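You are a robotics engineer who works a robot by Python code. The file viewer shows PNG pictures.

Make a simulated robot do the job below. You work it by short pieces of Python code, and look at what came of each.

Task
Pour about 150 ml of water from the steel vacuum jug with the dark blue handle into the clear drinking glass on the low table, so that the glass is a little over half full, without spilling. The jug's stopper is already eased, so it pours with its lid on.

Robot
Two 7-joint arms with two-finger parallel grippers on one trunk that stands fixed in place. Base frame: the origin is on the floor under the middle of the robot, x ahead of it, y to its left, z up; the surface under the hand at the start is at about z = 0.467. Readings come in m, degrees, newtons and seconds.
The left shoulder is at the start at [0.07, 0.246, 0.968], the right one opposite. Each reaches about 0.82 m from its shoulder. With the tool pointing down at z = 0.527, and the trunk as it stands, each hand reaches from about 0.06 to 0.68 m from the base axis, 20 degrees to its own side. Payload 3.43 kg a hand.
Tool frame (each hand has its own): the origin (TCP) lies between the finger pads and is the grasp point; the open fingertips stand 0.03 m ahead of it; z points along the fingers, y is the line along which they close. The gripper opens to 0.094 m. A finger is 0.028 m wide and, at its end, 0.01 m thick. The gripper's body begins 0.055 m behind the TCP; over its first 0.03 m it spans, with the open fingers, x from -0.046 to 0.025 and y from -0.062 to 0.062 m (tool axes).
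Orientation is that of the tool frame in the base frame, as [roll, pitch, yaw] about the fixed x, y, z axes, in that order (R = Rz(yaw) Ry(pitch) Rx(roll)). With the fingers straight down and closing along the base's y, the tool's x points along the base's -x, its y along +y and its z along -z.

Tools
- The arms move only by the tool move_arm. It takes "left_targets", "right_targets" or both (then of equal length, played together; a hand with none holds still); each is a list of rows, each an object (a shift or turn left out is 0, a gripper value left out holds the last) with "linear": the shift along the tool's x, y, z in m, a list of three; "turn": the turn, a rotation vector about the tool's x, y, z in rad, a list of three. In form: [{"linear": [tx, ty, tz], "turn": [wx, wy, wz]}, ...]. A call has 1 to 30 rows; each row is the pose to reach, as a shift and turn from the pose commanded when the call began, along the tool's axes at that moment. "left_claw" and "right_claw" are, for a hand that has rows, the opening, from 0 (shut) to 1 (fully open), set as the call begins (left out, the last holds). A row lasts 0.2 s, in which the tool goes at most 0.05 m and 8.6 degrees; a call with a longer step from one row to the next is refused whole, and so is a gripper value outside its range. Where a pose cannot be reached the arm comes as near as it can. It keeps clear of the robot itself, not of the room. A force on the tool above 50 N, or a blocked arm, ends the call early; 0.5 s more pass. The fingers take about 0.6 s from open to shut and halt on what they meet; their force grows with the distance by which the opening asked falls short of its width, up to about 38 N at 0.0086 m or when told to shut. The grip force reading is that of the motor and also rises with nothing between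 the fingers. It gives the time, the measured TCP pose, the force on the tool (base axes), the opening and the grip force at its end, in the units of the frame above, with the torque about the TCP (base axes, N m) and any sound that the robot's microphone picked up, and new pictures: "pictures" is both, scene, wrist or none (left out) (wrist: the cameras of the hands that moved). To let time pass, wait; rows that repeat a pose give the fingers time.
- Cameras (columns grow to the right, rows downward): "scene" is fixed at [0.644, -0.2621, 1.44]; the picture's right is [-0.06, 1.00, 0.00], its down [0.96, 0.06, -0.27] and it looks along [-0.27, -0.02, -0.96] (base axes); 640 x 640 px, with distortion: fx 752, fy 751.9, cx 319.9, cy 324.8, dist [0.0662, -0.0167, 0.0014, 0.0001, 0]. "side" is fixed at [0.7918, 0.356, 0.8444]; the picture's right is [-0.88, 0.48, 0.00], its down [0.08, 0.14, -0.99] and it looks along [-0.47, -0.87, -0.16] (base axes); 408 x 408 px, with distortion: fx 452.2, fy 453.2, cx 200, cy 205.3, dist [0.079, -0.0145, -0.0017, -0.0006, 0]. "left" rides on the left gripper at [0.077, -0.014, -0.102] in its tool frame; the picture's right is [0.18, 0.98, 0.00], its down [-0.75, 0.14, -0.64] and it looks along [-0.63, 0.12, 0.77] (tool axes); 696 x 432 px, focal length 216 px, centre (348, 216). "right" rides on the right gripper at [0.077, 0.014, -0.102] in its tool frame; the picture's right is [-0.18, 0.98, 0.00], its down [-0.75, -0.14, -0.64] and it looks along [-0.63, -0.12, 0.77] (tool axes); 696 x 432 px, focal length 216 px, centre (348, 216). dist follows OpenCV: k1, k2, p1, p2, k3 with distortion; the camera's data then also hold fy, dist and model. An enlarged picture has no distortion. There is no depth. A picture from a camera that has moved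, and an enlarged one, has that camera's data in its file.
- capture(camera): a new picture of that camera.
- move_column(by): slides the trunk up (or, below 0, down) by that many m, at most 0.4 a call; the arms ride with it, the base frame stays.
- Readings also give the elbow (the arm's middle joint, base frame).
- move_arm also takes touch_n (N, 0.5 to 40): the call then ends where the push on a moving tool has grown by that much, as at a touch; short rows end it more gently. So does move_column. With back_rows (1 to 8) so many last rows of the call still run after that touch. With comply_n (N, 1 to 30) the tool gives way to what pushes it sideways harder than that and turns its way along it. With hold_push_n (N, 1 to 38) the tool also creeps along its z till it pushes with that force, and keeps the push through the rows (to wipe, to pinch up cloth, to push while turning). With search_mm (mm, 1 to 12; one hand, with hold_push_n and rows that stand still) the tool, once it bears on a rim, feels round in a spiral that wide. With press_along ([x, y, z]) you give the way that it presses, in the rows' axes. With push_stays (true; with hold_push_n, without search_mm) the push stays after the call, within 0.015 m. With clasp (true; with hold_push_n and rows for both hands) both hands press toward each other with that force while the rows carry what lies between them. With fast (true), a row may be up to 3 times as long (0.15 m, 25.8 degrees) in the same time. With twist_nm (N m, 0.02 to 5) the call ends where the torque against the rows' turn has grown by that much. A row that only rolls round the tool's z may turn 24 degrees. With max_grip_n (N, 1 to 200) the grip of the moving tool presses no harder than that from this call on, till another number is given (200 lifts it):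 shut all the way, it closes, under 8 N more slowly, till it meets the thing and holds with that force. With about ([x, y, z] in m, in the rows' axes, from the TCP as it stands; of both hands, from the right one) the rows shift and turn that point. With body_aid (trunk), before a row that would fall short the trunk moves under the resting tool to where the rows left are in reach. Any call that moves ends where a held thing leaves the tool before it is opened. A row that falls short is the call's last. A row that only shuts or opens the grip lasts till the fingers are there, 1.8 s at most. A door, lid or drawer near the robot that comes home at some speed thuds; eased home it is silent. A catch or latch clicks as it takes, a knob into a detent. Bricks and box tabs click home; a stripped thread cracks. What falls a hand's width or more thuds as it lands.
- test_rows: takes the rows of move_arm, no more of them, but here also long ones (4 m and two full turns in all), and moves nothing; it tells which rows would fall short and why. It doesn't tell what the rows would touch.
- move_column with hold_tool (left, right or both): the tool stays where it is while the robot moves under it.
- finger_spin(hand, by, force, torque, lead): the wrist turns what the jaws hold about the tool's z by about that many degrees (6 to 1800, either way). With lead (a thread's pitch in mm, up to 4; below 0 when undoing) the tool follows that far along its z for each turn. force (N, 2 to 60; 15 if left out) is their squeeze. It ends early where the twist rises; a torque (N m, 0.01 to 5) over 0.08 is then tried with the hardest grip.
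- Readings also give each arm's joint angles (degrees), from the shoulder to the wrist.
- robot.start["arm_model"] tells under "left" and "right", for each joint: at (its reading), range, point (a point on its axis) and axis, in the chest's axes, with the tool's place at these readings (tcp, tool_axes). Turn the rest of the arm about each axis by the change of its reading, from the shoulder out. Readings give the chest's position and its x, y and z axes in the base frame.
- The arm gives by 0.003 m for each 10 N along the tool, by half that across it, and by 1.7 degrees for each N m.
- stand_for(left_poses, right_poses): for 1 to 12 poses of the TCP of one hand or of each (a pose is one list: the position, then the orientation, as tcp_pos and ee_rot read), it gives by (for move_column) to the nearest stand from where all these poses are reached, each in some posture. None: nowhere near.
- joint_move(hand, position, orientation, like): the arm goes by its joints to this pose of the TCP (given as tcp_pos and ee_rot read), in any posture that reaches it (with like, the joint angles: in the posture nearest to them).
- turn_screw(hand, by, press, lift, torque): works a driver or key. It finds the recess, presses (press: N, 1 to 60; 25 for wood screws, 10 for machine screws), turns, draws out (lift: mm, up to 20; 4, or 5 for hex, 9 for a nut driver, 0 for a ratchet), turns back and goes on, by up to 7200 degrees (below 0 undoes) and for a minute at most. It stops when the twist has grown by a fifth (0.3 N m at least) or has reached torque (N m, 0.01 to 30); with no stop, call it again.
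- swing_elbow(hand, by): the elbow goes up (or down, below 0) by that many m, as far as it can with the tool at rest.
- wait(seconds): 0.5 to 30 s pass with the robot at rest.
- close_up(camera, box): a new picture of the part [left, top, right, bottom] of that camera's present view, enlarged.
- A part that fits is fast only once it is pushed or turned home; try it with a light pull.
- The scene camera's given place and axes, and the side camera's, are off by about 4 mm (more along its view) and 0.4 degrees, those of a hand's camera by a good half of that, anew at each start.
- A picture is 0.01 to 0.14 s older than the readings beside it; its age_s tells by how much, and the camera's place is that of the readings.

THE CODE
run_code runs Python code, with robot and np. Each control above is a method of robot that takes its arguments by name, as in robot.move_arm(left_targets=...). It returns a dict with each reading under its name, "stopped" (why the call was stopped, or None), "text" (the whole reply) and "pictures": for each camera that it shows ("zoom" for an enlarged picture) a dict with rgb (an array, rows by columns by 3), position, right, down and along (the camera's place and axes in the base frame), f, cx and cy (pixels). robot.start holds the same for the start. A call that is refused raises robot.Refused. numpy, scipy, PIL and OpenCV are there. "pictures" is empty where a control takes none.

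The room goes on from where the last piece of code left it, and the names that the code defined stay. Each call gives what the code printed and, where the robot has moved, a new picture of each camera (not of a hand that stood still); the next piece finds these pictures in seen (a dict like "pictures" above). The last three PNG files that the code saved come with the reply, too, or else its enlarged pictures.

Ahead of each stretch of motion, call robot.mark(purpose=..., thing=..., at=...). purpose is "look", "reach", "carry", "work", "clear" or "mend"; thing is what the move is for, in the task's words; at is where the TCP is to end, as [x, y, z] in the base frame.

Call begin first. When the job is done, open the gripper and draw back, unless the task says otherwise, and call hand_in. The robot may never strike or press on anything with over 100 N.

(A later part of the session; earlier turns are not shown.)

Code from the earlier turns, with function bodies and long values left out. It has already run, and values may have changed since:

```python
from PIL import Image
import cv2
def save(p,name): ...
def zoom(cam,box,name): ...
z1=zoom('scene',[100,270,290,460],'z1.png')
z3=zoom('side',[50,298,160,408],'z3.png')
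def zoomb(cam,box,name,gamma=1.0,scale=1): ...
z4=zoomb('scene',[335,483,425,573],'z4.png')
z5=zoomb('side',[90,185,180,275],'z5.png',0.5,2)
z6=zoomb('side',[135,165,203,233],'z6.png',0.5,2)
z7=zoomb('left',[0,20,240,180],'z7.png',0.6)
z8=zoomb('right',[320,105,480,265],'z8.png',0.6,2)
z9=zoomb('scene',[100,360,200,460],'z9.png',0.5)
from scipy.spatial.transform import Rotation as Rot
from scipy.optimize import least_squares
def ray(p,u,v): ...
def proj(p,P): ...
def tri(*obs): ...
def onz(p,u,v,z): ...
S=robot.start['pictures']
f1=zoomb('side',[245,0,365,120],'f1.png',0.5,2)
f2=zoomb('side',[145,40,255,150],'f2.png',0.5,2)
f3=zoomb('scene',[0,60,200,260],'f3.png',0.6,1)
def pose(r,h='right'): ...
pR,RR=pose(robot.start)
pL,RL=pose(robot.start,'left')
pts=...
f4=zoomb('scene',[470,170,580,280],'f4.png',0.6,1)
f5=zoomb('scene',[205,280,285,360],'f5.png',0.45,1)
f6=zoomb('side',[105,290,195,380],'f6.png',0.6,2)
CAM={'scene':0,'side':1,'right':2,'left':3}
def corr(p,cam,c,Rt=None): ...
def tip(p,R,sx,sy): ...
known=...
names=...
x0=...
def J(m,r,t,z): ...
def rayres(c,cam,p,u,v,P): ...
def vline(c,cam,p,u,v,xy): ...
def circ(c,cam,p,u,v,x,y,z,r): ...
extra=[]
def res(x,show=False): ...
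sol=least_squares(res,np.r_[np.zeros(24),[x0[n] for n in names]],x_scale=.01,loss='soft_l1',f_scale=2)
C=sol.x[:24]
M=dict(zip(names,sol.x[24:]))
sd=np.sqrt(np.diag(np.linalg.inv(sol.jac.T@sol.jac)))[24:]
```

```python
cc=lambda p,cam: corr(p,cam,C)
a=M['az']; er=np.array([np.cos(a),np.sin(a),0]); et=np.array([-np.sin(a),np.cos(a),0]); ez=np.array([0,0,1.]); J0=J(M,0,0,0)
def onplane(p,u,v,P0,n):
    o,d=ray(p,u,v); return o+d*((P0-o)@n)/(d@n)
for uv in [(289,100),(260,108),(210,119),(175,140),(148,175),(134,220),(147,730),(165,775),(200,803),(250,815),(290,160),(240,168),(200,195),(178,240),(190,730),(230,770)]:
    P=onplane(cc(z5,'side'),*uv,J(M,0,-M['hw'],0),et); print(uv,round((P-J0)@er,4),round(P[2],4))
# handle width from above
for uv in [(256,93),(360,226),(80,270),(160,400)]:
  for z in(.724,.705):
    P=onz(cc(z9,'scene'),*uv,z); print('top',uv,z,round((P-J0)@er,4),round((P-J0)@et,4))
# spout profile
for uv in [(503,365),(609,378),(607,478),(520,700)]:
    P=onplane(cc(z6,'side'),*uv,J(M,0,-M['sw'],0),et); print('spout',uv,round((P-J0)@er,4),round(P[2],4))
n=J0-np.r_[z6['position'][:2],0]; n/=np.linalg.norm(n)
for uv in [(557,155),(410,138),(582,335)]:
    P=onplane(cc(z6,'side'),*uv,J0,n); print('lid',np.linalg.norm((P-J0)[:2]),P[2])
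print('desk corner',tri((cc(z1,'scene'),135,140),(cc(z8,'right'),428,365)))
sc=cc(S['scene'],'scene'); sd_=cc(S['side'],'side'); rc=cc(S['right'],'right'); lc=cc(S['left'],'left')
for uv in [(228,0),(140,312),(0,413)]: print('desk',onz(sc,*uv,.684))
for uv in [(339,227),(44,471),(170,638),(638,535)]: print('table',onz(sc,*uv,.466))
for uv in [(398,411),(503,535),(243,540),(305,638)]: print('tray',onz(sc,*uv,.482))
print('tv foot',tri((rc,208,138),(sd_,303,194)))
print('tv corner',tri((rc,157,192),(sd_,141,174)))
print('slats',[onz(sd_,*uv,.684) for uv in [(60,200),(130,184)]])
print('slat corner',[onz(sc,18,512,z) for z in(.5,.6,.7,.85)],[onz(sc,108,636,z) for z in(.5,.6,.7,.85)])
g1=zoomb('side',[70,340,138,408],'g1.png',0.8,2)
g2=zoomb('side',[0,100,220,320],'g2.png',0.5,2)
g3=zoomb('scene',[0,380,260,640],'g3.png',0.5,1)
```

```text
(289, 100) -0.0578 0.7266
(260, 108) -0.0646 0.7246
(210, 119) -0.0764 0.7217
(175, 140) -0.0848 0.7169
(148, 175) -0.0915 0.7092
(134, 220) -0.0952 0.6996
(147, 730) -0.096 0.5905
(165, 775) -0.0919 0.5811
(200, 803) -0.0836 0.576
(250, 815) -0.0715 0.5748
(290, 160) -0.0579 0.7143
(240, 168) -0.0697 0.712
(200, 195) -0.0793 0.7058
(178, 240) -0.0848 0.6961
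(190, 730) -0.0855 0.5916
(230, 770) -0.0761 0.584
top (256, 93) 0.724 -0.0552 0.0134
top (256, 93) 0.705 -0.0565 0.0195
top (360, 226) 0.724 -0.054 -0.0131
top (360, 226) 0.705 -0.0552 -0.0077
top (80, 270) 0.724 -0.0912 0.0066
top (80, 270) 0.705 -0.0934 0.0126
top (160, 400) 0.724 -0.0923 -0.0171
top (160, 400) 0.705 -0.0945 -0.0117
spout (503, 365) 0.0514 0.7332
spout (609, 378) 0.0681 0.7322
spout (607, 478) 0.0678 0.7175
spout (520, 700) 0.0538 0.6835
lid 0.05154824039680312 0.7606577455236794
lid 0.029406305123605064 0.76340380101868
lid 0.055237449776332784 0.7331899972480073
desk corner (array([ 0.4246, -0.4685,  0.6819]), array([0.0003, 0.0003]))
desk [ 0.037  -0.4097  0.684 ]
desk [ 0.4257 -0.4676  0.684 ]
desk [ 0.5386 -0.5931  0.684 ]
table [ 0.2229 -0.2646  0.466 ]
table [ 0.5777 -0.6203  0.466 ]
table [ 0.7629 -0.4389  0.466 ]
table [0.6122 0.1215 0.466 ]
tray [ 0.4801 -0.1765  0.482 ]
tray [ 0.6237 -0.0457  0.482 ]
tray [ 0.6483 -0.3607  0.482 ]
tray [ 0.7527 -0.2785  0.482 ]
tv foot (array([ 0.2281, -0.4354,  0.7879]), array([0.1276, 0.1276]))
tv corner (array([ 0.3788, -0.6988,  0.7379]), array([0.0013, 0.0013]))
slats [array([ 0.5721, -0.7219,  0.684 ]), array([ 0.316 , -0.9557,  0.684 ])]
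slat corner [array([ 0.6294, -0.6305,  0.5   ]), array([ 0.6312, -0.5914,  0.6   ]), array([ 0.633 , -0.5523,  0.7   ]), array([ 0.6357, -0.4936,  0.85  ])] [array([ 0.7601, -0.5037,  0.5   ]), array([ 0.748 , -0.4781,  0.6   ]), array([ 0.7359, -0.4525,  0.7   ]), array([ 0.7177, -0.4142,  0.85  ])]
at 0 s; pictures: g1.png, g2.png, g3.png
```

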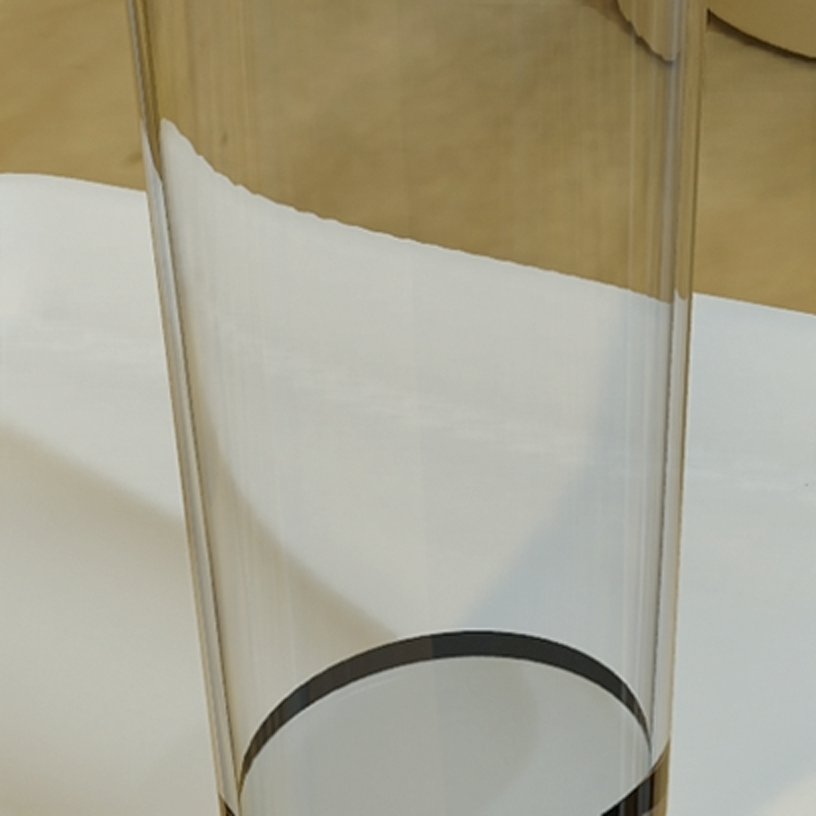

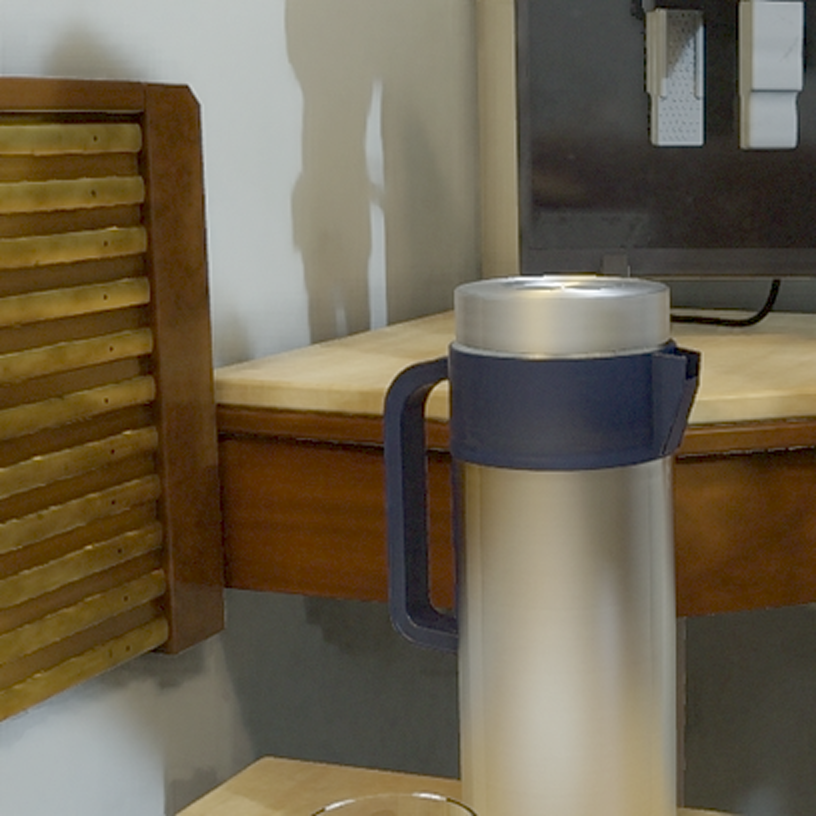

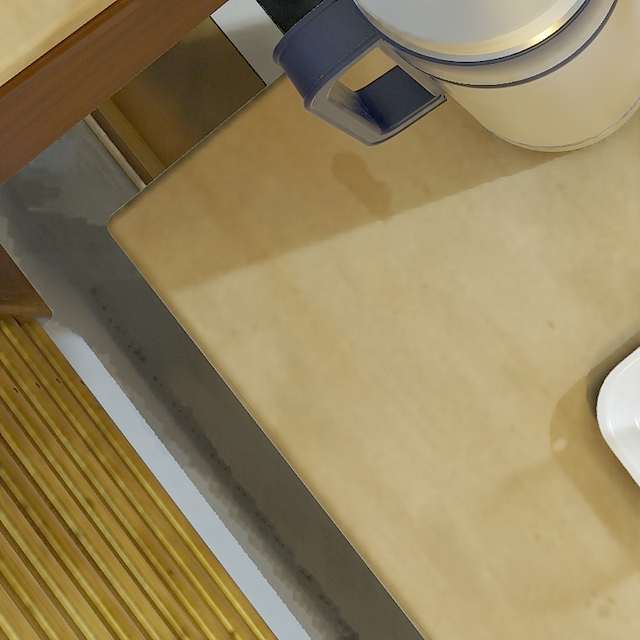

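```python
AM=robot.start['arm_model']['right']
def fk(q,chest=np.array([0,-.001,.9672]),am=AM):
    R=np.eye(3);t=np.zeros(3);pts=[]
    for i in range(7):
        p=np.array(am['point'][i]);ax=np.array(am['axis'][i]);ax=ax/np.linalg.norm(ax)
        pts.append(R@p+t+chest)
        Ri=Rot.from_rotvec(ax*np.radians(q[i]-am['at'][i])).as_matrix()
        t=t+R@(p-Ri@p);R=R@Ri
    return R@np.array(am['tcp'])+t+chest,R@np.array(am['tool_axes']).T,np.array(pts)
rng=np.array(AM['range'])
def ik(p,R,q0,chest=np.array([0,-.001,.9672])):
    def f(q):
        P,Q,_=fk(q,chest); return np.r_[(P-p)*1000,Rot.from_matrix(Q@R.T).as_rotvec()*200,(q-q0)*.01]
    s=least_squares(f,np.clip(q0,rng[:,0]+.1,rng[:,1]-.1),bounds=(rng[:,0],rng[:,1])); return s.x,np.linalg.norm(s.fun[:6])
def Rj(az,th): return Rot.from_euler('ZY',[az,th],degrees=True).as_matrix()   # jug frame: x spout, z up
AZ0=np.degrees(M['az']); ZT=.4665
B0=np.array([M['jx'],M['jy'],ZT]); LIP=np.array([.068,0,.7212-ZT]); G=np.array([M['gx'],M['gy'],M['gz']])
def grasp(beta,rho,z):
    b=np.radians(beta); tz=np.array([np.sin(b),0,-np.cos(b)]); tx=np.array([np.cos(b),0,np.sin(b)])
    return np.array([-rho,0,z-ZT]),np.c_[tx,np.cross(tz,tx),tz]
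def tool_from_lip(lip,az,th,g):
    R=Rj(az,th); return lip+R@(g[0]-LIP),R@g[1]
def eul(R): return Rot.from_matrix(R).as_euler('xyz',degrees=True)
for beta in (22,30):
  g=grasp(beta,.086,.667)
  p,R=tool_from_lip(B0+Rj(AZ0,0)@LIP,AZ0,0,g)
  qg,e=ik(p,R,np.array(AM['at'])); print(beta,'grasp',p,qg.round(0),round(e,2),fk(qg)[2][[3,5]].round(3).tolist())
  for az in (75,85,95):
    q=qg
    for th in (20,45,60,75,85,92):
        lz=max(G[2]+.015,.5+.255*np.cos(np.radians(th))-.014*np.sin(np.radians(th)))
        lip=np.r_[G[:2]-.015*Rj(az,0)[:2,0],lz]
        p,R=tool_from_lip(lip,az,th,g); q,e=ik(p,R,q); print('  ',az,th,p.round(3),q.round(0),round(e,2),fk(q)[2][[3,5]].round(3).tolist())
```

```text
22 grasp [ 0.5304 -0.4636  0.667 ] [106.  22. -17.  52.  46. -90.  40.] 0.01 [[0.332, -0.364, 1.015], [0.577, -0.518, 0.843]]
   75 20 [ 0.581 -0.375  0.737] [122.  -5. -29.  76.  54. -65.  88.] 0.0 [[0.33, -0.236, 1.098], [0.579, -0.381, 0.926]]
   75 45 [ 0.585 -0.359  0.741] [114. -22. -39.  73.  44. -68. 107.] 0.0 [[0.331, -0.155, 1.058], [0.604, -0.287, 0.916]]
   75 60 [ 0.591 -0.337  0.722] [109. -23. -32.  64.  23. -74. 129.] 0.0 [[0.336, -0.149, 1.032], [0.622, -0.224, 0.871]]
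   75 75 [ 0.599 -0.306  0.742] [104. -23. -27.  53.  12. -94. 148.] 0.0 [[0.34, -0.146, 1.009], [0.639, -0.159, 0.856]]
   75 85 [ 0.606 -0.282  0.756] [  97.  -23.  -27.   40.   11. -111.  158.] 0.0 [[0.343, -0.146, 0.976], [0.65, -0.118, 0.842]]
   75 92 [ 0.611 -0.264  0.763] [  88.  -21.  -28.   24.   15. -129.  167.] 0.01 [[0.345, -0.157, 0.932], [0.657, -0.092, 0.828]]
   85 20 [ 0.612 -0.38   0.737] [117.  -1. -27.  64.  51. -71.  85.] 0.0 [[0.34, -0.256, 1.076], [0.611, -0.387, 0.926]]
   85 45 [ 0.613 -0.364  0.741] [112. -19. -38.  67.  41. -66.  99.] 0.0 [[0.337, -0.17, 1.052], [0.62, -0.29, 0.916]]
   85 60 [ 0.615 -0.341  0.722] [108. -23. -34.  63.  21. -68. 119.] 0.0 [[0.337, -0.149, 1.027], [0.625, -0.224, 0.871]]
   85 75 [ 0.618 -0.309  0.742] [107. -23. -23.  56.   1. -83. 141.] 0.0 [[0.337, -0.145, 1.019], [0.631, -0.158, 0.856]]
   85 85 [ 0.62  -0.284  0.756] [103. -23. -19.  49.  -5. -98. 152.] 0.0 [[0.34, -0.143, 1.0], [0.635, -0.116, 0.842]]
   85 92 [ 0.622 -0.266  0.763] [  98.  -23.  -17.   41.   -8. -110.  159.] 0.0 [[0.341, -0.142, 0.977], [0.637, -0.088, 0.828]]
   95 20 [ 0.643 -0.38   0.737] [111.   3. -24.  50.  48. -78.  83.] 0.0 [[0.349, -0.276, 1.044], [0.643, -0.387, 0.926]]
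   95 45 [ 0.641 -0.364  0.741] [111. -16. -36.  61.  38. -64.  91.] 0.0 [[0.343, -0.184, 1.045], [0.635, -0.29, 0.916]]
   95 60 [ 0.639 -0.341  0.722] [107. -23. -35.  61.  19. -61. 109.] 0.0 [[0.339, -0.15, 1.022], [0.629, -0.224, 0.871]]
   95 75 [ 0.636 -0.309  0.742] [109. -23. -21.  60.  -9. -73. 135.] 0.0 [[0.335, -0.144, 1.028], [0.623, -0.158, 0.856]]
   95 85 [ 0.634 -0.284  0.756] [107. -23. -14.  56. -19. -86. 148.] 0.0 [[0.336, -0.141, 1.02], [0.62, -0.116, 0.842]]
   95 92 [ 0.633 -0.266  0.763] [105. -23. -10.  52. -24. -97. 155.] 0.0 [[0.337, -0.139, 1.006], [0.617, -0.088, 0.828]]
30 grasp [ 0.5304 -0.4636  0.667 ] [  97.   26.  -11.   36.   53. -109.   51.] 0.03 [[0.329, -0.38, 0.97], [0.592, -0.536, 0.832]]
   75 20 [ 0.581 -0.375  0.737] [122.  -1. -28.  76.  60. -68.  83.] 0.0 [[0.329, -0.257, 1.1], [0.573, -0.407, 0.924]]
   75 45 [ 0.585 -0.359  0.741] [116. -19. -37.  74.  50. -67. 100.] 0.0 [[0.331, -0.17, 1.071], [0.598, -0.312, 0.925]]
   75 60 [ 0.591 -0.337  0.722] [111. -23. -35.  68.  33. -70. 120.] 0.0 [[0.334, -0.149, 1.042], [0.616, -0.245, 0.886]]
   75 75 [ 0.599 -0.306  0.742] [108. -23. -27.  58.  16. -86. 141.] 0.0 [[0.336, -0.146, 1.028], [0.634, -0.176, 0.876]]
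   75 85 [ 0.606 -0.282  0.756] [ 103.  -23.  -24.   47.   12. -102.  153.] 0.0 [[0.34, -0.145, 1.003], [0.646, -0.132, 0.865]]
   75 92 [ 0.611 -0.264  0.763] [  96.  -23.  -26.   35.   14. -116.  160.] 0.0 [[0.343, -0.146, 0.971], [0.654, -0.102, 0.852]]
   85 20 [ 0.612 -0.38   0.737] [117.   4. -25.  62.  55. -75.  82.] 0.0 [[0.339, -0.28, 1.073], [0.609, -0.413, 0.924]]
   85 45 [ 0.613 -0.364  0.741] [114. -15. -35.  67.  46. -67.  94.] 0.0 [[0.339, -0.189, 1.063], [0.617, -0.315, 0.925]]
   85 60 [ 0.615 -0.341  0.722] [109. -23. -37.  65.  34. -66. 109.] 0.0 [[0.337, -0.151, 1.032], [0.623, -0.246, 0.886]]
   85 75 [ 0.618 -0.309  0.742] [110. -23. -25.  60.   8. -77. 133.] 0.0 [[0.334, -0.145, 1.034], [0.63, -0.175, 0.876]]
   85 85 [ 0.62  -0.284  0.756] [107. -23. -19.  53.  -1. -90. 146.] 0.0 [[0.336, -0.143, 1.021], [0.634, -0.129, 0.865]]
   85 92 [ 0.622 -0.266  0.763] [ 103.  -23.  -16.   47.   -5. -101.  154.] 0.0 [[0.339, -0.141, 1.002], [0.636, -0.099, 0.852]]
   95 20 [ 0.643 -0.38   0.737] [109.   9. -21.  44.  52. -84.  84.] 0.0 [[0.348, -0.3, 1.033], [0.646, -0.413, 0.924]]
   95 45 [ 0.641 -0.364  0.741] [112. -11. -33.  59.  41. -67.  88.] 0.0 [[0.346, -0.208, 1.052], [0.637, -0.315, 0.925]]
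   95 60 [ 0.639 -0.341  0.722] [107. -23. -40.  62.  35. -62.  98.] 0.0 [[0.339, -0.152, 1.023], [0.631, -0.246, 0.886]]
   95 75 [ 0.636 -0.309  0.742] [111. -23. -24.  62.   1. -68. 125.] 0.0 [[0.333, -0.145, 1.039], [0.625, -0.175, 0.876]]
   95 85 [ 0.634 -0.284  0.756] [111. -23. -15.  59. -13. -79. 140.] 0.0 [[0.332, -0.141, 1.036], [0.621, -0.129, 0.865]]
   95 92 [ 0.633 -0.266  0.763] [109. -23. -10.  56. -19. -89. 149.] 0.0 [[0.334, -0.139, 1.026], [0.618, -0.099, 0.852]]
at 0 s; pictures: none, as the robot has not moved
```

```python
print('panel corner',tri((cc(g2,'side'),175,654),(cc(g3,'scene'),51,318)))
from scipy.special import comb
CMD={'right':(pR.copy(),RR.copy()),'left':(pL.copy(),RL.copy())}
def rows_for(h,poses):
    p0,R0=CMD[h]
    return [{'linear':(R0.T@(p-p0)).tolist(),'turn':Rot.from_matrix(R0.T@R).as_rotvec().tolist()} for p,R in poses]
def steps(h,poses):
    P=[CMD[h]]+list(poses)
    return max(np.linalg.norm(b[0]-a[0]) for a,b in zip(P,P[1:])),max(np.degrees(Rot.from_matrix(a[1].T@b[1]).magnitude()) for a,b in zip(P,P[1:]))
def ss(t): t=np.clip(t,0,1); return t*t*(3-2*t)
def bez(P,s):
    n=len(P)-1; return sum(comb(n,i)*s**i*(1-s)**(n-i)*np.array(P[i],float) for i in range(n+1))
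def slerp(A,B,s): return A@Rot.from_rotvec(Rot.from_matrix(A.T@B).as_rotvec()*s).as_matrix()
def path(P,A,B,n): return [(bez(P,ss(i/n)),slerp(A,B,ss(i/n))) for i in range(1,n+1)]
LOG=[]
def show(r,h='right'):
    print('t',r['t'],'stop',r['stopped'],'pos',np.array(r[h+'_tcp_pos']),'rot',np.array(r[h+'_ee_rot']),'F',np.array(r[h+'_force']),'M',np.array(r[h+'_moment']),'open',r[h+'_opening'],'grip',r[h+'_grasp_force'])
def go(right=None,left=None,quiet=False,**kw):
    if right is not None: kw['right_targets']=rows_for('right',right)
    if left is not None: kw['left_targets']=rows_for('left',left)
    r=robot.move_arm(**kw); LOG.append(r)
    for h,ps in (('right',right),('left',left)):
        if ps is not None:
            CMD[h]=ps[-1] if not r['stopped'] else pose(r,h)
            if not quiet: show(r,h)
    return r
g=grasp(22,.0865,.672)
pG,RG=tool_from_lip(B0+Rj(AZ0,0)@LIP,AZ0,0,g)
pPre=pG-er*.012+ez*.10
n=14
pr=path([pR,pR+[.10,-.005,0],pPre+[0,0,.085],pPre],RR,RG,n)
RLv=Rot.from_euler('ZY',[-48,-40],degrees=True).as_matrix()@RL
camL=np.array([.33,.04,.77]); pLv=camL-RLv@np.array([.077,-.014,-.102])
pl=path([pL,pL+[0,.08,-.04],pLv],RL,RLv,n)
print(pG,pPre,pLv,steps('right',pr),steps('left',pl))
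def handcam(h,p,R):
    p0,R0=pose(robot.start,h); s=S[h]; q=dict(s); T=R@R0.T
    q['position']=p+T@(s['position']-p0)
    for k in('right','down','along'): q[k]=T@s[k]
    return q
print(proj(handcam('left',pLv,RLv),[G,G-[0,0,.12],G+[0,-.02,.1]]))
print(robot.test_rows(right_targets=rows_for('right',pr+[(pG,RG)]),left_targets=rows_for('left',pl+[pl[-1]]))['text'])
for p,R in pr: print(p,[ (round(np.linalg.norm((tip(p,R,sx,1)-J0)[:2]),3),round(tip(p,R,sx,1)[2],3)) for sx in (1,)])
```

```text
panel corner (array([ 0.6271, -0.6134,  0.5389]), array([0.0002, 0.0002]))
[ 0.5308 -0.464   0.672 ] [ 0.5385 -0.4731  0.772 ] [ 0.4238 -0.0431  0.7413] (np.float64(0.024891698927507457), np.float64(5.751403951459275)) (np.float64(0.021151982399547988), np.float64(6.567189183877127))
[[361.9521 161.1852]
 [368.4037 105.1798]
 [347.6062 213.0358]]
every row is in reach
[ 0.3602 -0.4587  0.8571] [(np.float64(0.129), np.float64(0.827))]
[ 0.3722 -0.4594  0.8571] [(np.float64(0.116), np.float64(0.828))]
[ 0.3904 -0.4604  0.857 ] [(np.float64(0.096), np.float64(0.828))]
[ 0.4127 -0.4619  0.8564] [(np.float64(0.071), np.float64(0.829))]
[ 0.4372 -0.4637  0.855 ] [(np.float64(0.044), np.float64(0.828))]
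[ 0.4619 -0.4657  0.8519] [(np.float64(0.021), np.float64(0.826))]
[ 0.4847 -0.4677  0.8464] [(np.float64(0.021), np.float64(0.822))]
[ 0.5041 -0.4695  0.8381] [(np.float64(0.041), np.float64(0.814))]
[ 0.519  -0.471   0.8268] [(np.float64(0.059), np.float64(0.803))]
[ 0.5293 -0.4721  0.8132] [(np.float64(0.072), np.float64(0.79))]
[ 0.5352 -0.4727  0.7987] [(np.float64(0.081), np.float64(0.776))]
[ 0.5378 -0.473   0.7854] [(np.float64(0.085), np.float64(0.763))]
[ 0.5385 -0.4731  0.7757] [(np.float64(0.088), np.float64(0.753))]
[ 0.5385 -0.4731  0.772 ] [(np.float64(0.088), np.float64(0.749))]
at 0 s; pictures: scene, side
```

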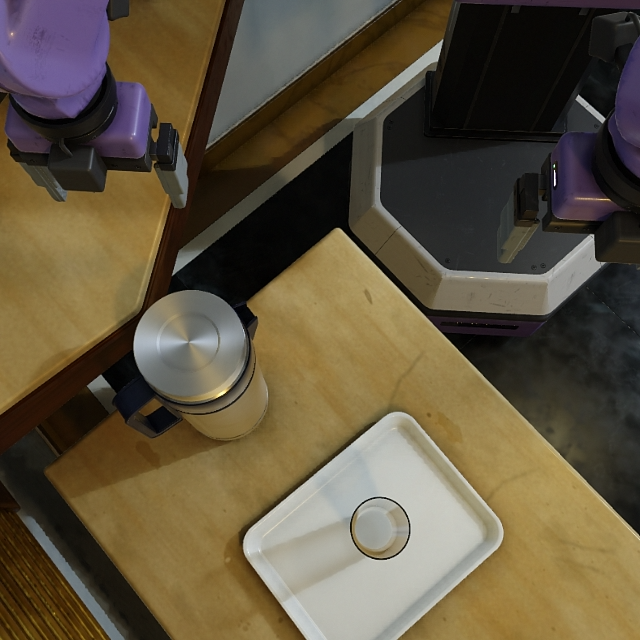

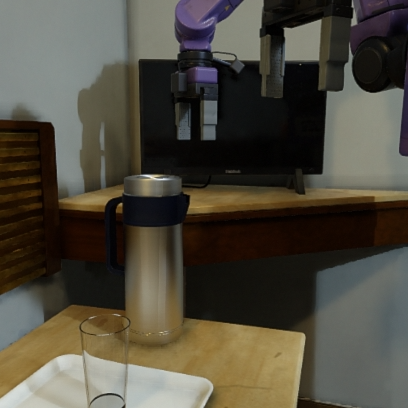

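```python
robot.mark(purpose='reach',thing='dark blue handle of the steel vacuum jug',at=pG.tolist())
r=go(right=pr,left=pl,right_claw=.62)
print(r['text'])
h1=zoomb('right',[248,110,448,234],'h1.png',0.6,2)
```

```text
t 3.3 stop None pos [ 0.5406 -0.4742  0.773 ] rot [-179.9  -21.9  130.3] F [-0.8 -0.1 -1. ] M [ 0.   -0.02  0.02] open 0.058 grip 0.0
t 3.3 stop None pos [ 0.4257 -0.0436  0.7419] rot [180.   39.9 132.3] F [-0.1  0.6 -0.2] M [ 0.01 -0.01  0.01] open 0.0941 grip 0.0
t: 3.3
left_tcp_pos: [0.4257, -0.0436, 0.7419]
left_ee_rot: [180.0, 39.9, 132.3]
left_force: [-0.1, 0.6, -0.2]
left_moment: [0.01, -0.01, 0.01]
left_opening: 0.0941
left_grasp_force: 0.0
left_joint angles: [105.5, 26.6, 62.3, 124.0, 34.8, 50.9, -121.5]
left_elbow: [0.3365, 0.3507, 1.0249]
right_tcp_pos: [0.5406, -0.4742, 0.773]
right_ee_rot: [-179.9, -21.9, 130.3]
right_force: [-0.8, -0.1, -1.0]
right_moment: [0.0, -0.02, 0.02]
right_opening: 0.058
right_grasp_force: 0.0
right_joint angles: [117.0, 20.0, -23.4, 51.7, 51.8, -103.8, 46.8]
right_elbow: [0.3201, -0.3587, 1.0643]
left joints allow a turn about the tool's z of: [160.0, -360.0]
right joints allow a turn about the tool's z of: [130.0, -240.0]
trunk travel left (down, up): [-0.548, 0.292]
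chest position: [0.0002, -0.0014, 0.9672]
chest axes: [[1.0, 0.0, -0.0002], [0.0, 1.0, 0.0002], [0.0002, -0.0002, 1.0]]
at 3 s; pictures: scene, right, left, side, h1.png
```

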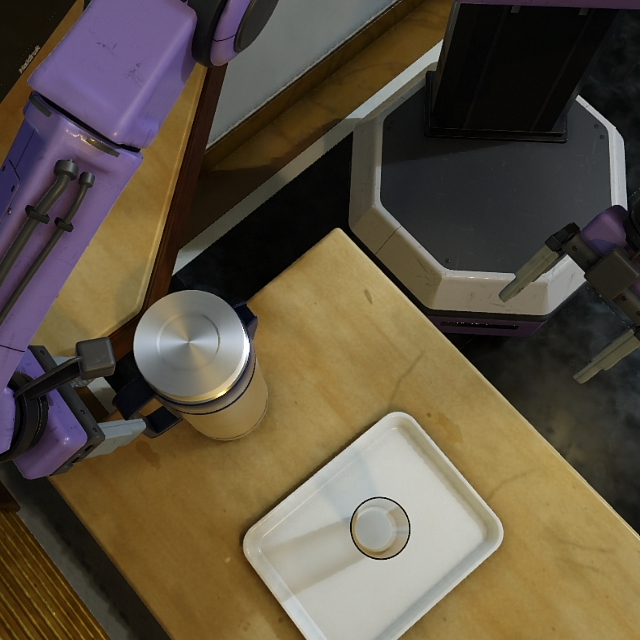

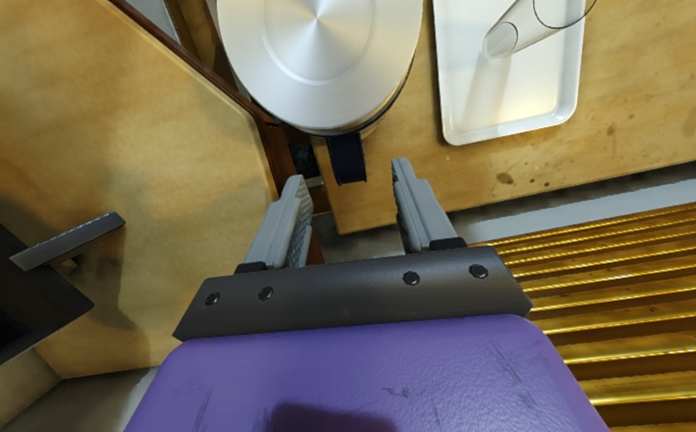

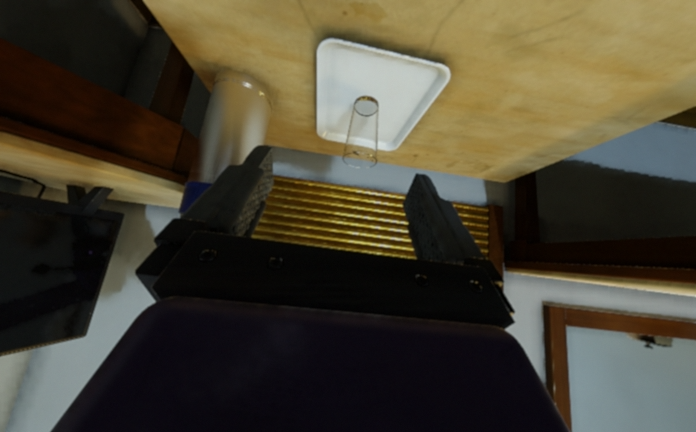

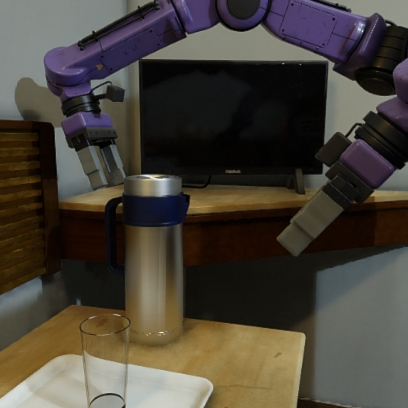

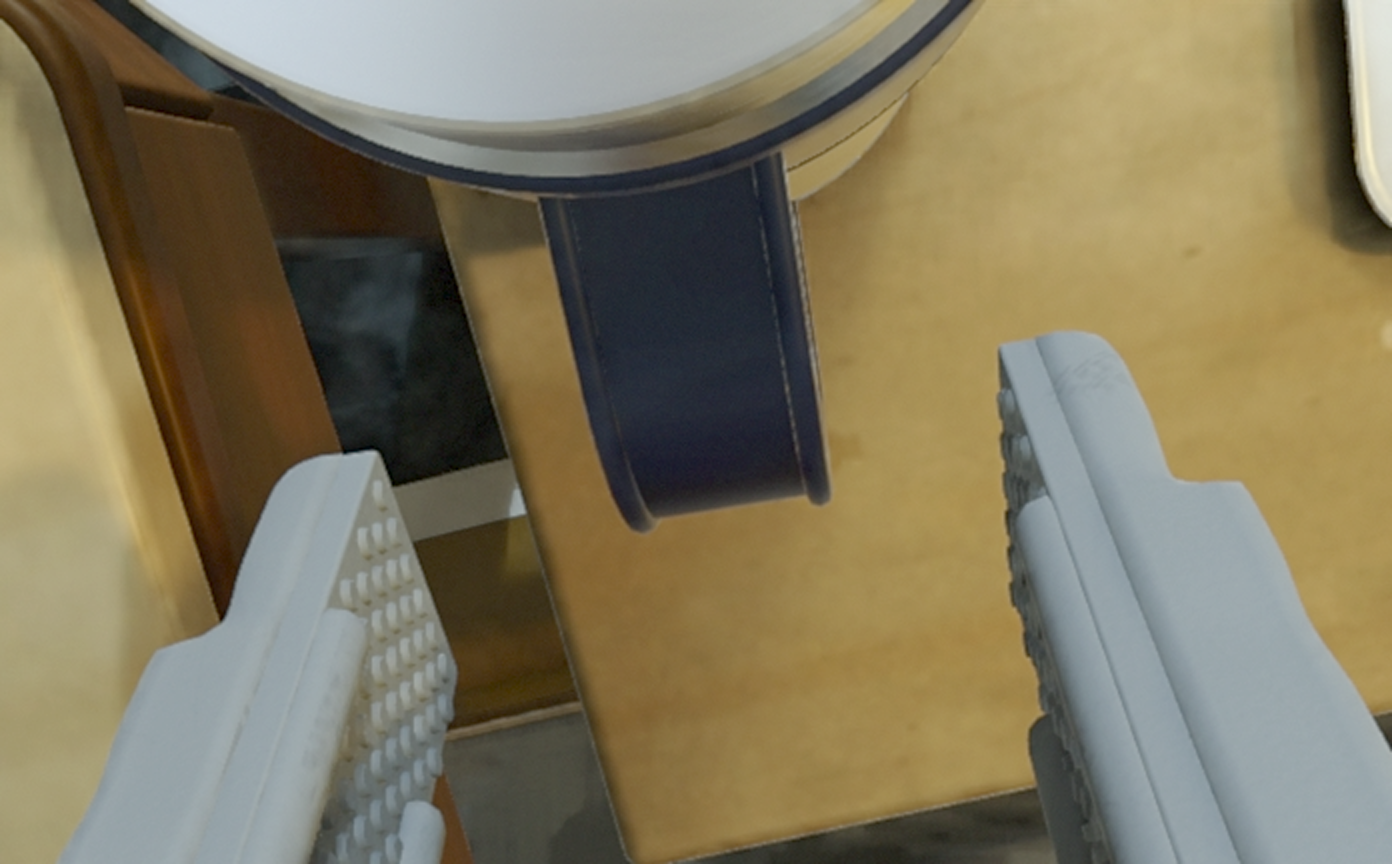

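```python
print(h1['position'],seen['right']['position'],handcam('right',*pose(r))['position'],handcam('right',*CMD['right'])['position'])
for uv,z in [((539,198),.7245),((783,152),.7245),((627,525),.699),((831,495),.699)]:
    P=onz(cc(h1,'right'),*uv,z); print(uv,round((P-J0)@er,4),round((P-J0)@et,4))
P=onz(cc(seen['right'],'right'),318,18,M['zl']); print('lid',(P-J0)@er,(P-J0)@et)
def ring(c,r,n=48): 
    t=np.linspace(0,2*np.pi,n,endpoint=False); return np.array(c)+r*np.c_[np.cos(t),np.sin(t),0*t]
def overlay(p,cam,name,sets,gamma=.7):
    im=(255*(p['rgb']/255.)**gamma).astype(np.uint8); s=p.get('scale',1)
    if s!=1: im=cv2.resize(im,None,fx=s,fy=s,interpolation=cv2.INTER_CUBIC)
    im=np.ascontiguousarray(im)
    for i,P in enumerate(sets):
        for u,v in proj(cc(p,cam),P): cv2.circle(im,(int(round(u)),int(round(v))),1,[(255,0,0),(0,255,0),(0,0,255)][i%3],-1)
    Image.fromarray(im).save(name)
n_=np.r_[G[:2]-z6['position'][:2],0]; n_/=np.linalg.norm(n_)
for uv in [(127,5),(707,20),(170,380),(691,380),(218,790),(671,790)]:
    P=onplane(cc(g1,'side'),*uv,G,n_); print('glass wall',np.linalg.norm((P-G)[:2]).round(4),P[2].round(4))
for uv in [(470,631),(470,656)]:
    P=onplane(cc(g1,'side'),*uv,G+n_*.025,n_); print('far floor',P[2].round(4))
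l0=zoomb('left',[282,85,442,185],'l0.png',0.7,2)
overlay(l0,'left','l0.png',[ring(G,M['gr']),ring([*G[:2],.470],.027)])
h2=zoomb('right',[470,0,610,87],'h2.png',0.7,2)
overlay(h2,'right','h2.png',[ring(G,M['gr']),ring([*G[:2],.470],.027)])
```

```text
[ 0.53   -0.4379  0.8945] [ 0.53   -0.4379  0.8945] [ 0.5313 -0.4396  0.8966] [ 0.5292 -0.4388  0.8957]
(539, 198) -0.0534 0.0127
(783, 152) -0.0535 -0.0133
(627, 525) -0.0933 0.0138
(831, 495) -0.0936 -0.0129
lid -0.0002526232588255537 -0.001211723030824812
glass wall 0.0316 0.5742
glass wall 0.031 0.5661
glass wall 0.0286 0.5297
glass wall 0.0282 0.5231
glass wall 0.0253 0.4798
glass wall 0.0248 0.473
far floor 0.4805
far floor 0.4773
at 3 s; pictures: l0.png, h2.png
```

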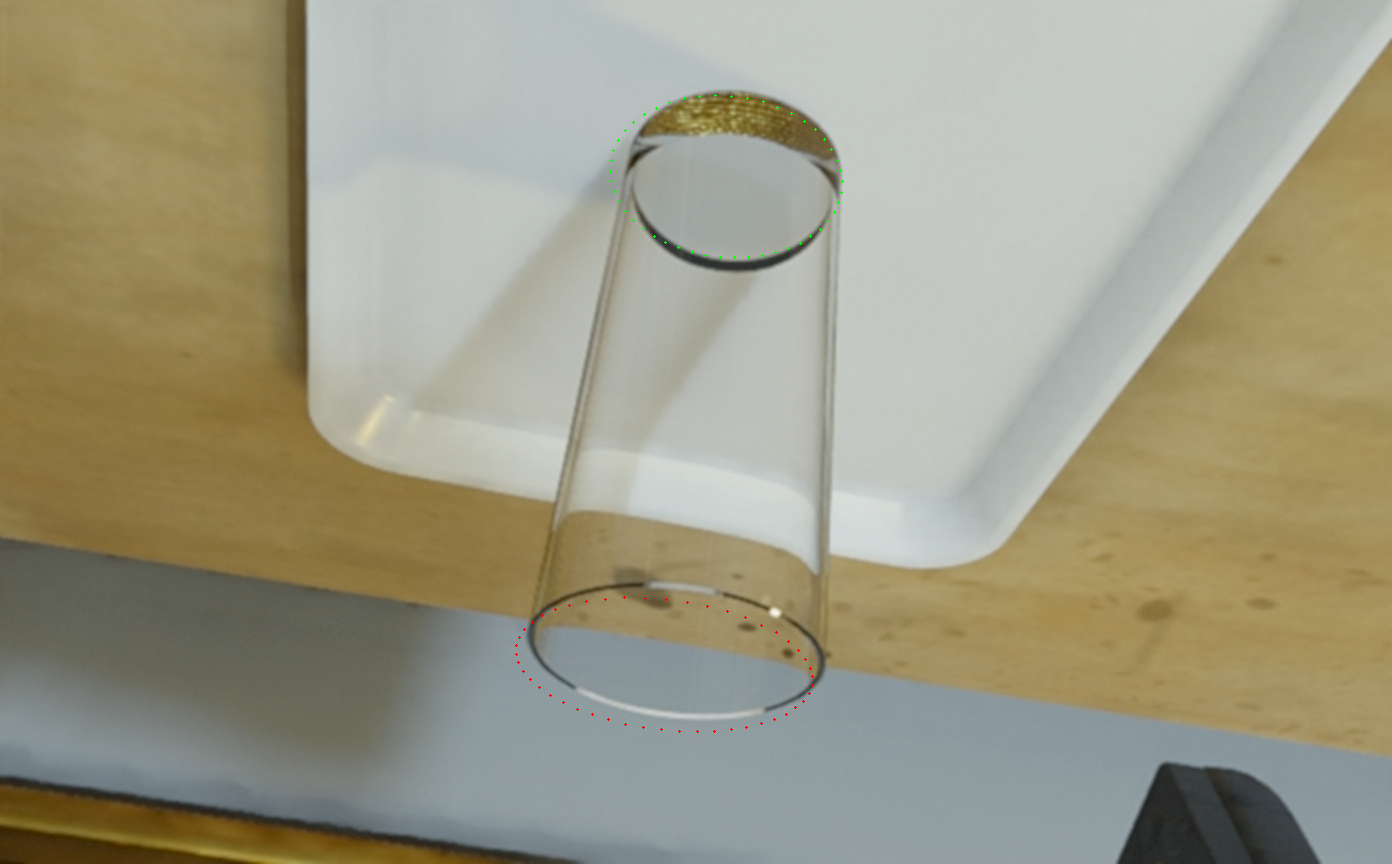

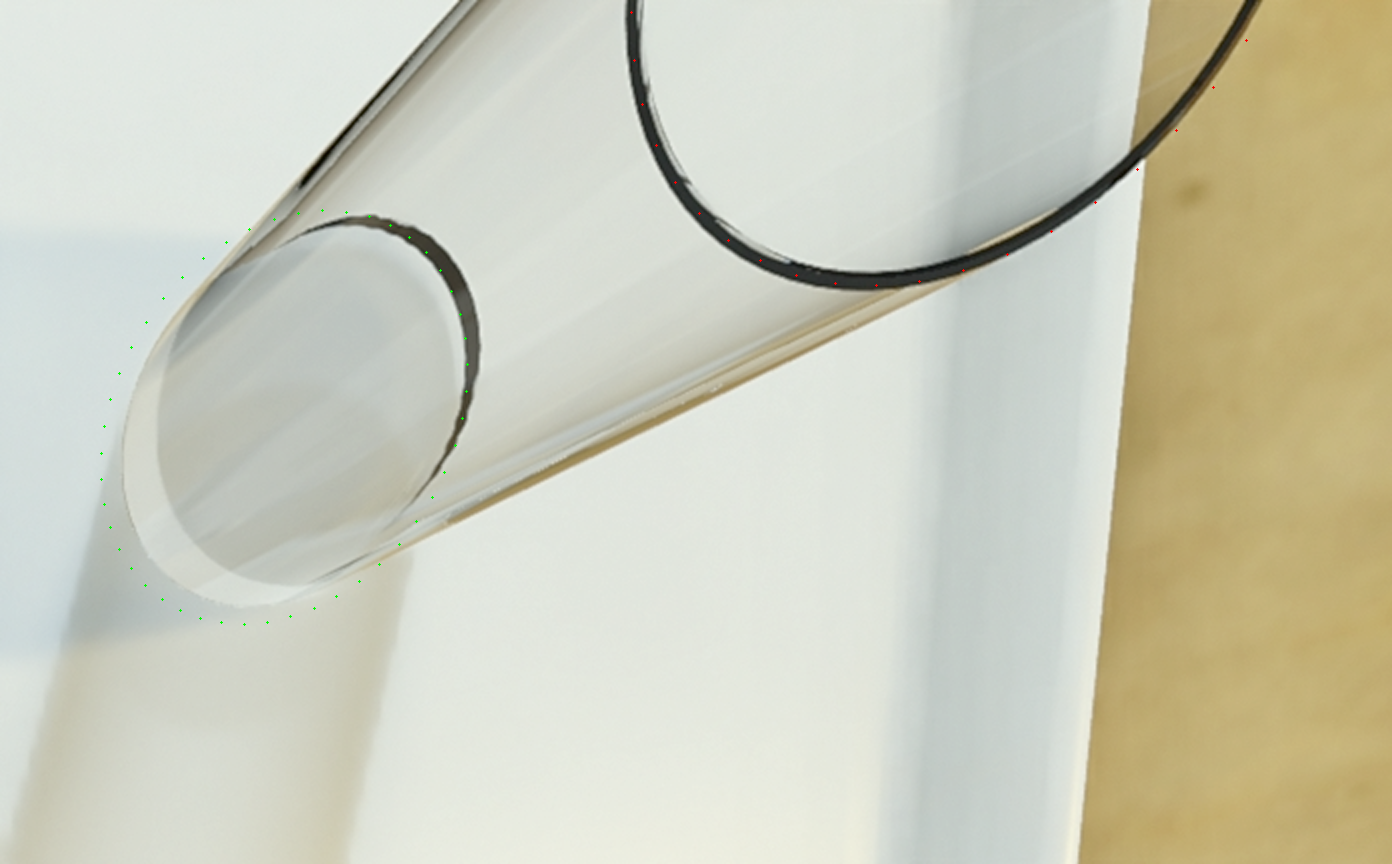

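```python
pGc=pG+[-.001,0,0]
r=go(right=path([CMD['right'][0],pGc+[0,0,.04],pGc],RG,RG,8))
if not r['stopped']:
    r=go(right=[CMD['right']],right_claw=0)
rGrip=r
h3=zoomb('side',[60,130,210,280],'h3.png',0.5,2)
```

```text
t 5.4 stop None pos [ 0.5322 -0.4634  0.6732] rot [-179.8  -21.9  130.3] F [0.3 1.1 0.7] M [-0.01  0.03 -0.03] open 0.058 grip 0.0
t 6.0 stop None pos [ 0.5321 -0.4638  0.6731] rot [-179.9  -21.9  130.3] F [ 0.1 -2.   0.8] M [ 0.05 -0.15  0.04] open 0.0292 grip 38.0
at 6 s; pictures: scene, right, side, h3.png
```

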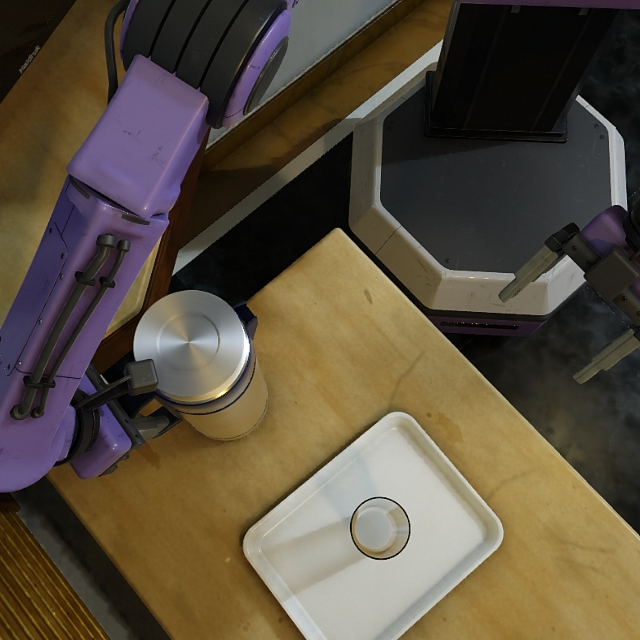

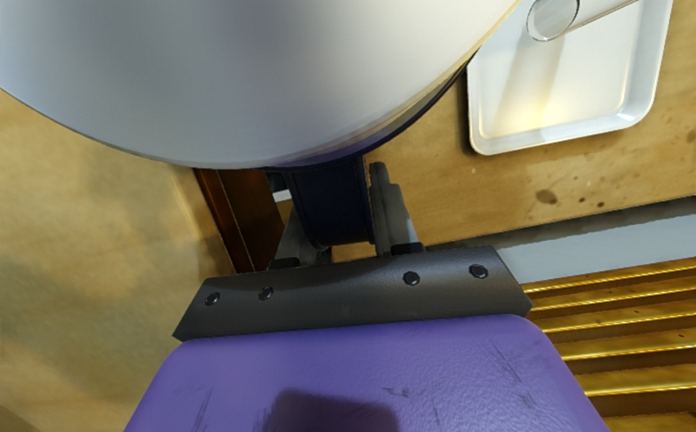

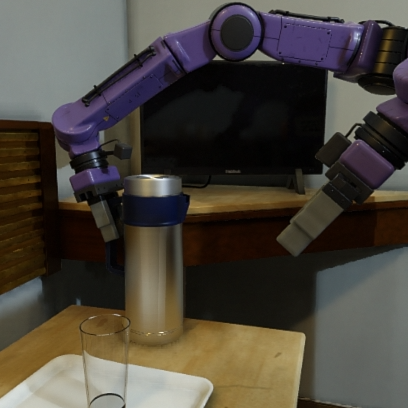

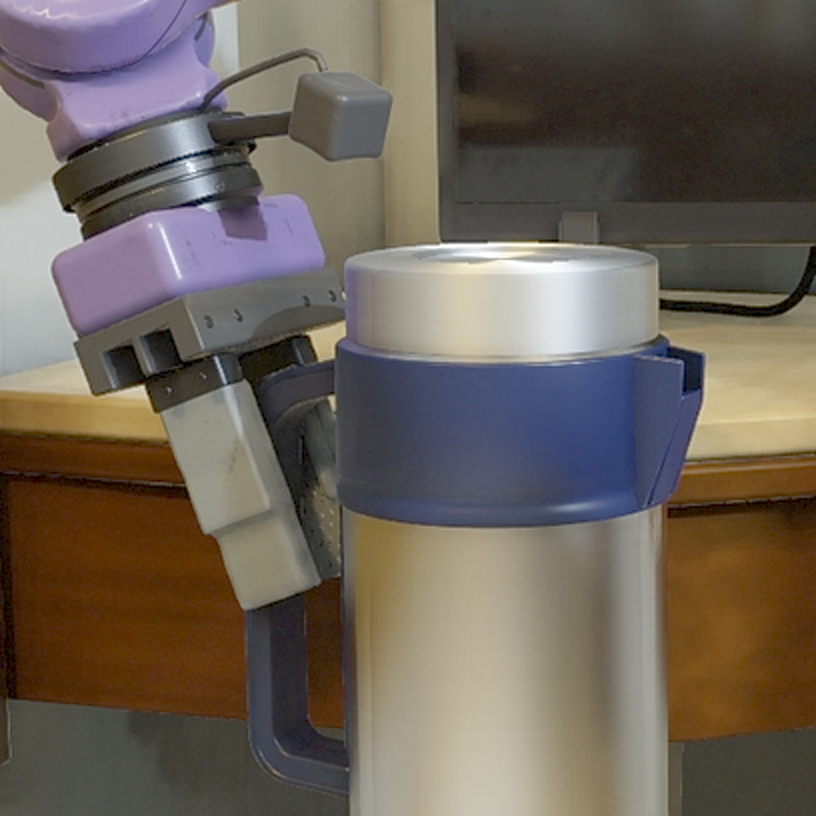

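```python
h4=zoomb('right',[248,145,448,269],'h4.png',0.45,2)
h5=zoomb('side',[78,185,146,253],'h5.png',0.5,2)
h6=zoomb('scene',[100,365,200,465],'h6.png',0.45,1)
p,R=pose(rGrip)
# ridge geometry from the start picture of the left hand
for uv in [(168,235),(160,508),(262,250),(256,513),(178,400),(153,400),(246,400),(268,400)]:
    P=onplane(cc(f1,'side'),*uv,pL+RL@[0,-.046,0],RL[:,1]); print(uv,RL.T@(P-pL))
for uv in [(245,611),(322,582),(160,411),(247,381)]:
    P=onplane(cc(h3,'side'),*uv,J0-et*.02,et); print(uv,round((P-J0)@er,4),round(P[2],4))
```

```text
(168, 235) [-0.0115 -0.046  -0.0442]
(160, 508) [-0.0117 -0.046   0.0044]
(262, 250) [ 0.0105 -0.046  -0.0436]
(256, 513) [ 0.011 -0.046  0.004]
(178, 400) [-0.0082 -0.046  -0.0152]
(153, 400) [-0.0139 -0.046  -0.0148]
(246, 400) [ 0.0078 -0.046  -0.0164]
(268, 400) [ 0.013  -0.046  -0.0168]
(245, 611) -0.0906 0.6385
(322, 582) -0.0598 0.6514
(160, 411) -0.122 0.7062
(247, 381) -0.0869 0.7187
at 6 s; pictures: h4.png, h5.png, h6.png
```

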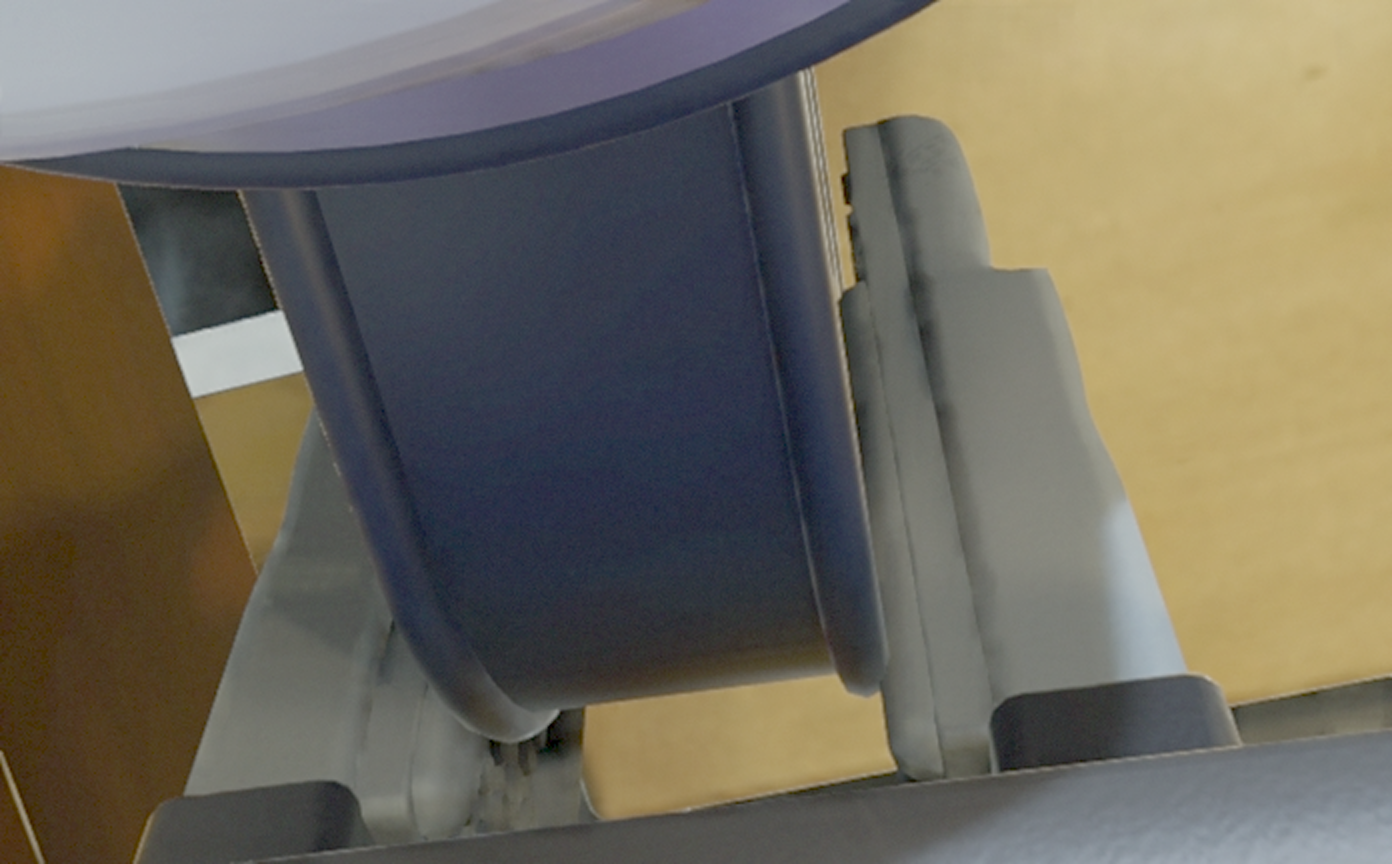

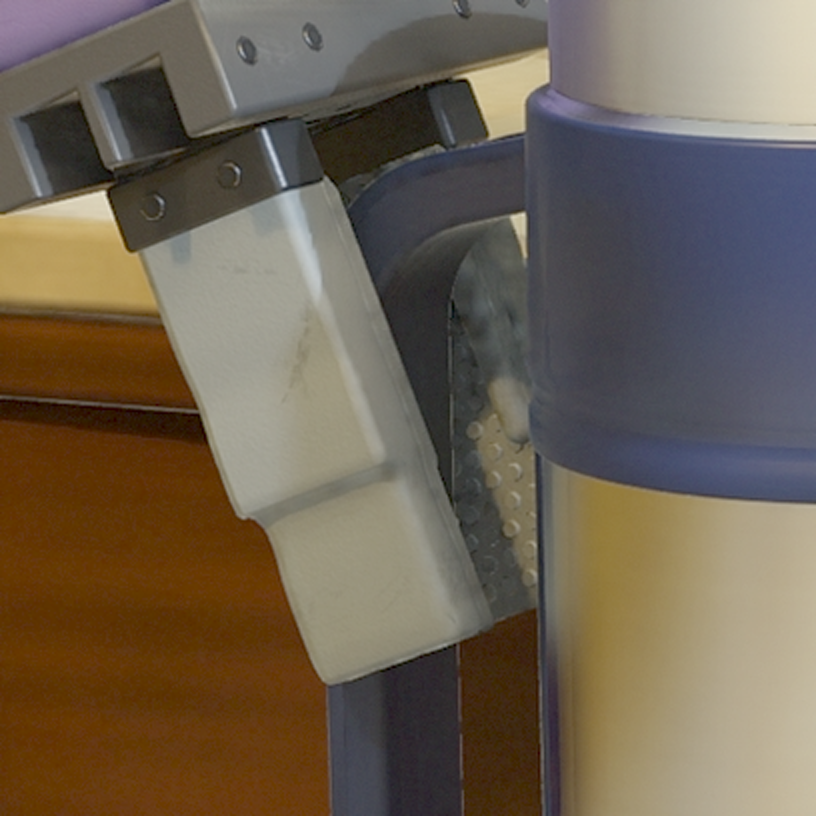

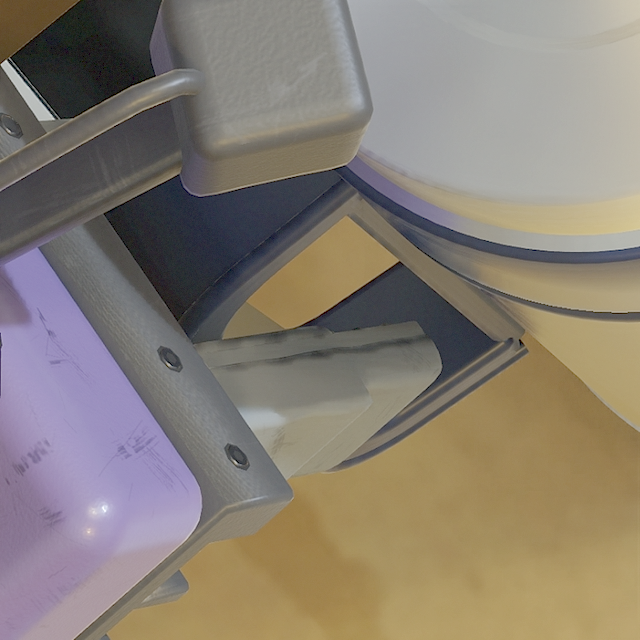

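```python
p0=CMD['right'][0]; pG2=p0+er*.008+et*.0005+ez*.0005
robot.mark(purpose='reach',thing='dark blue handle of the steel vacuum jug',at=pG2.tolist())
r=go(right=[(p0,RG),(p0,RG)]+path([p0,pG2],RG,RG,3),right_claw=.42)
if not r['stopped']:
    r=go(right=[CMD['right']],right_claw=0)
rGrip=r
h4=zoomb('right',[248,145,448,269],'h4.png',0.45,2)
h5=zoomb('side',[78,185,146,253],'h5.png',0.5,2)
h3=zoomb('side',[60,150,260,350],'h3.png',0.5,2)
wr0=robot.capture(camera='right')['pictures']['right']
```

```text
t 7.6 stop None pos [ 0.5267 -0.4578  0.6726] rot [-179.9  -21.9  130.3] F [0.3 0.  0.3] M [ 0.01 -0.01  0.  ] open 0.0392 grip 0.1
t 8.2 stop None pos [ 0.5269 -0.4579  0.6725] rot [-179.9  -21.9  130.3] F [-1.   1.2  1.8] M [-0.14  0.05 -0.04] open 0.0297 grip 38.1
at 8 s; pictures: scene, right, side, h4.png, h5.png, h3.png
```

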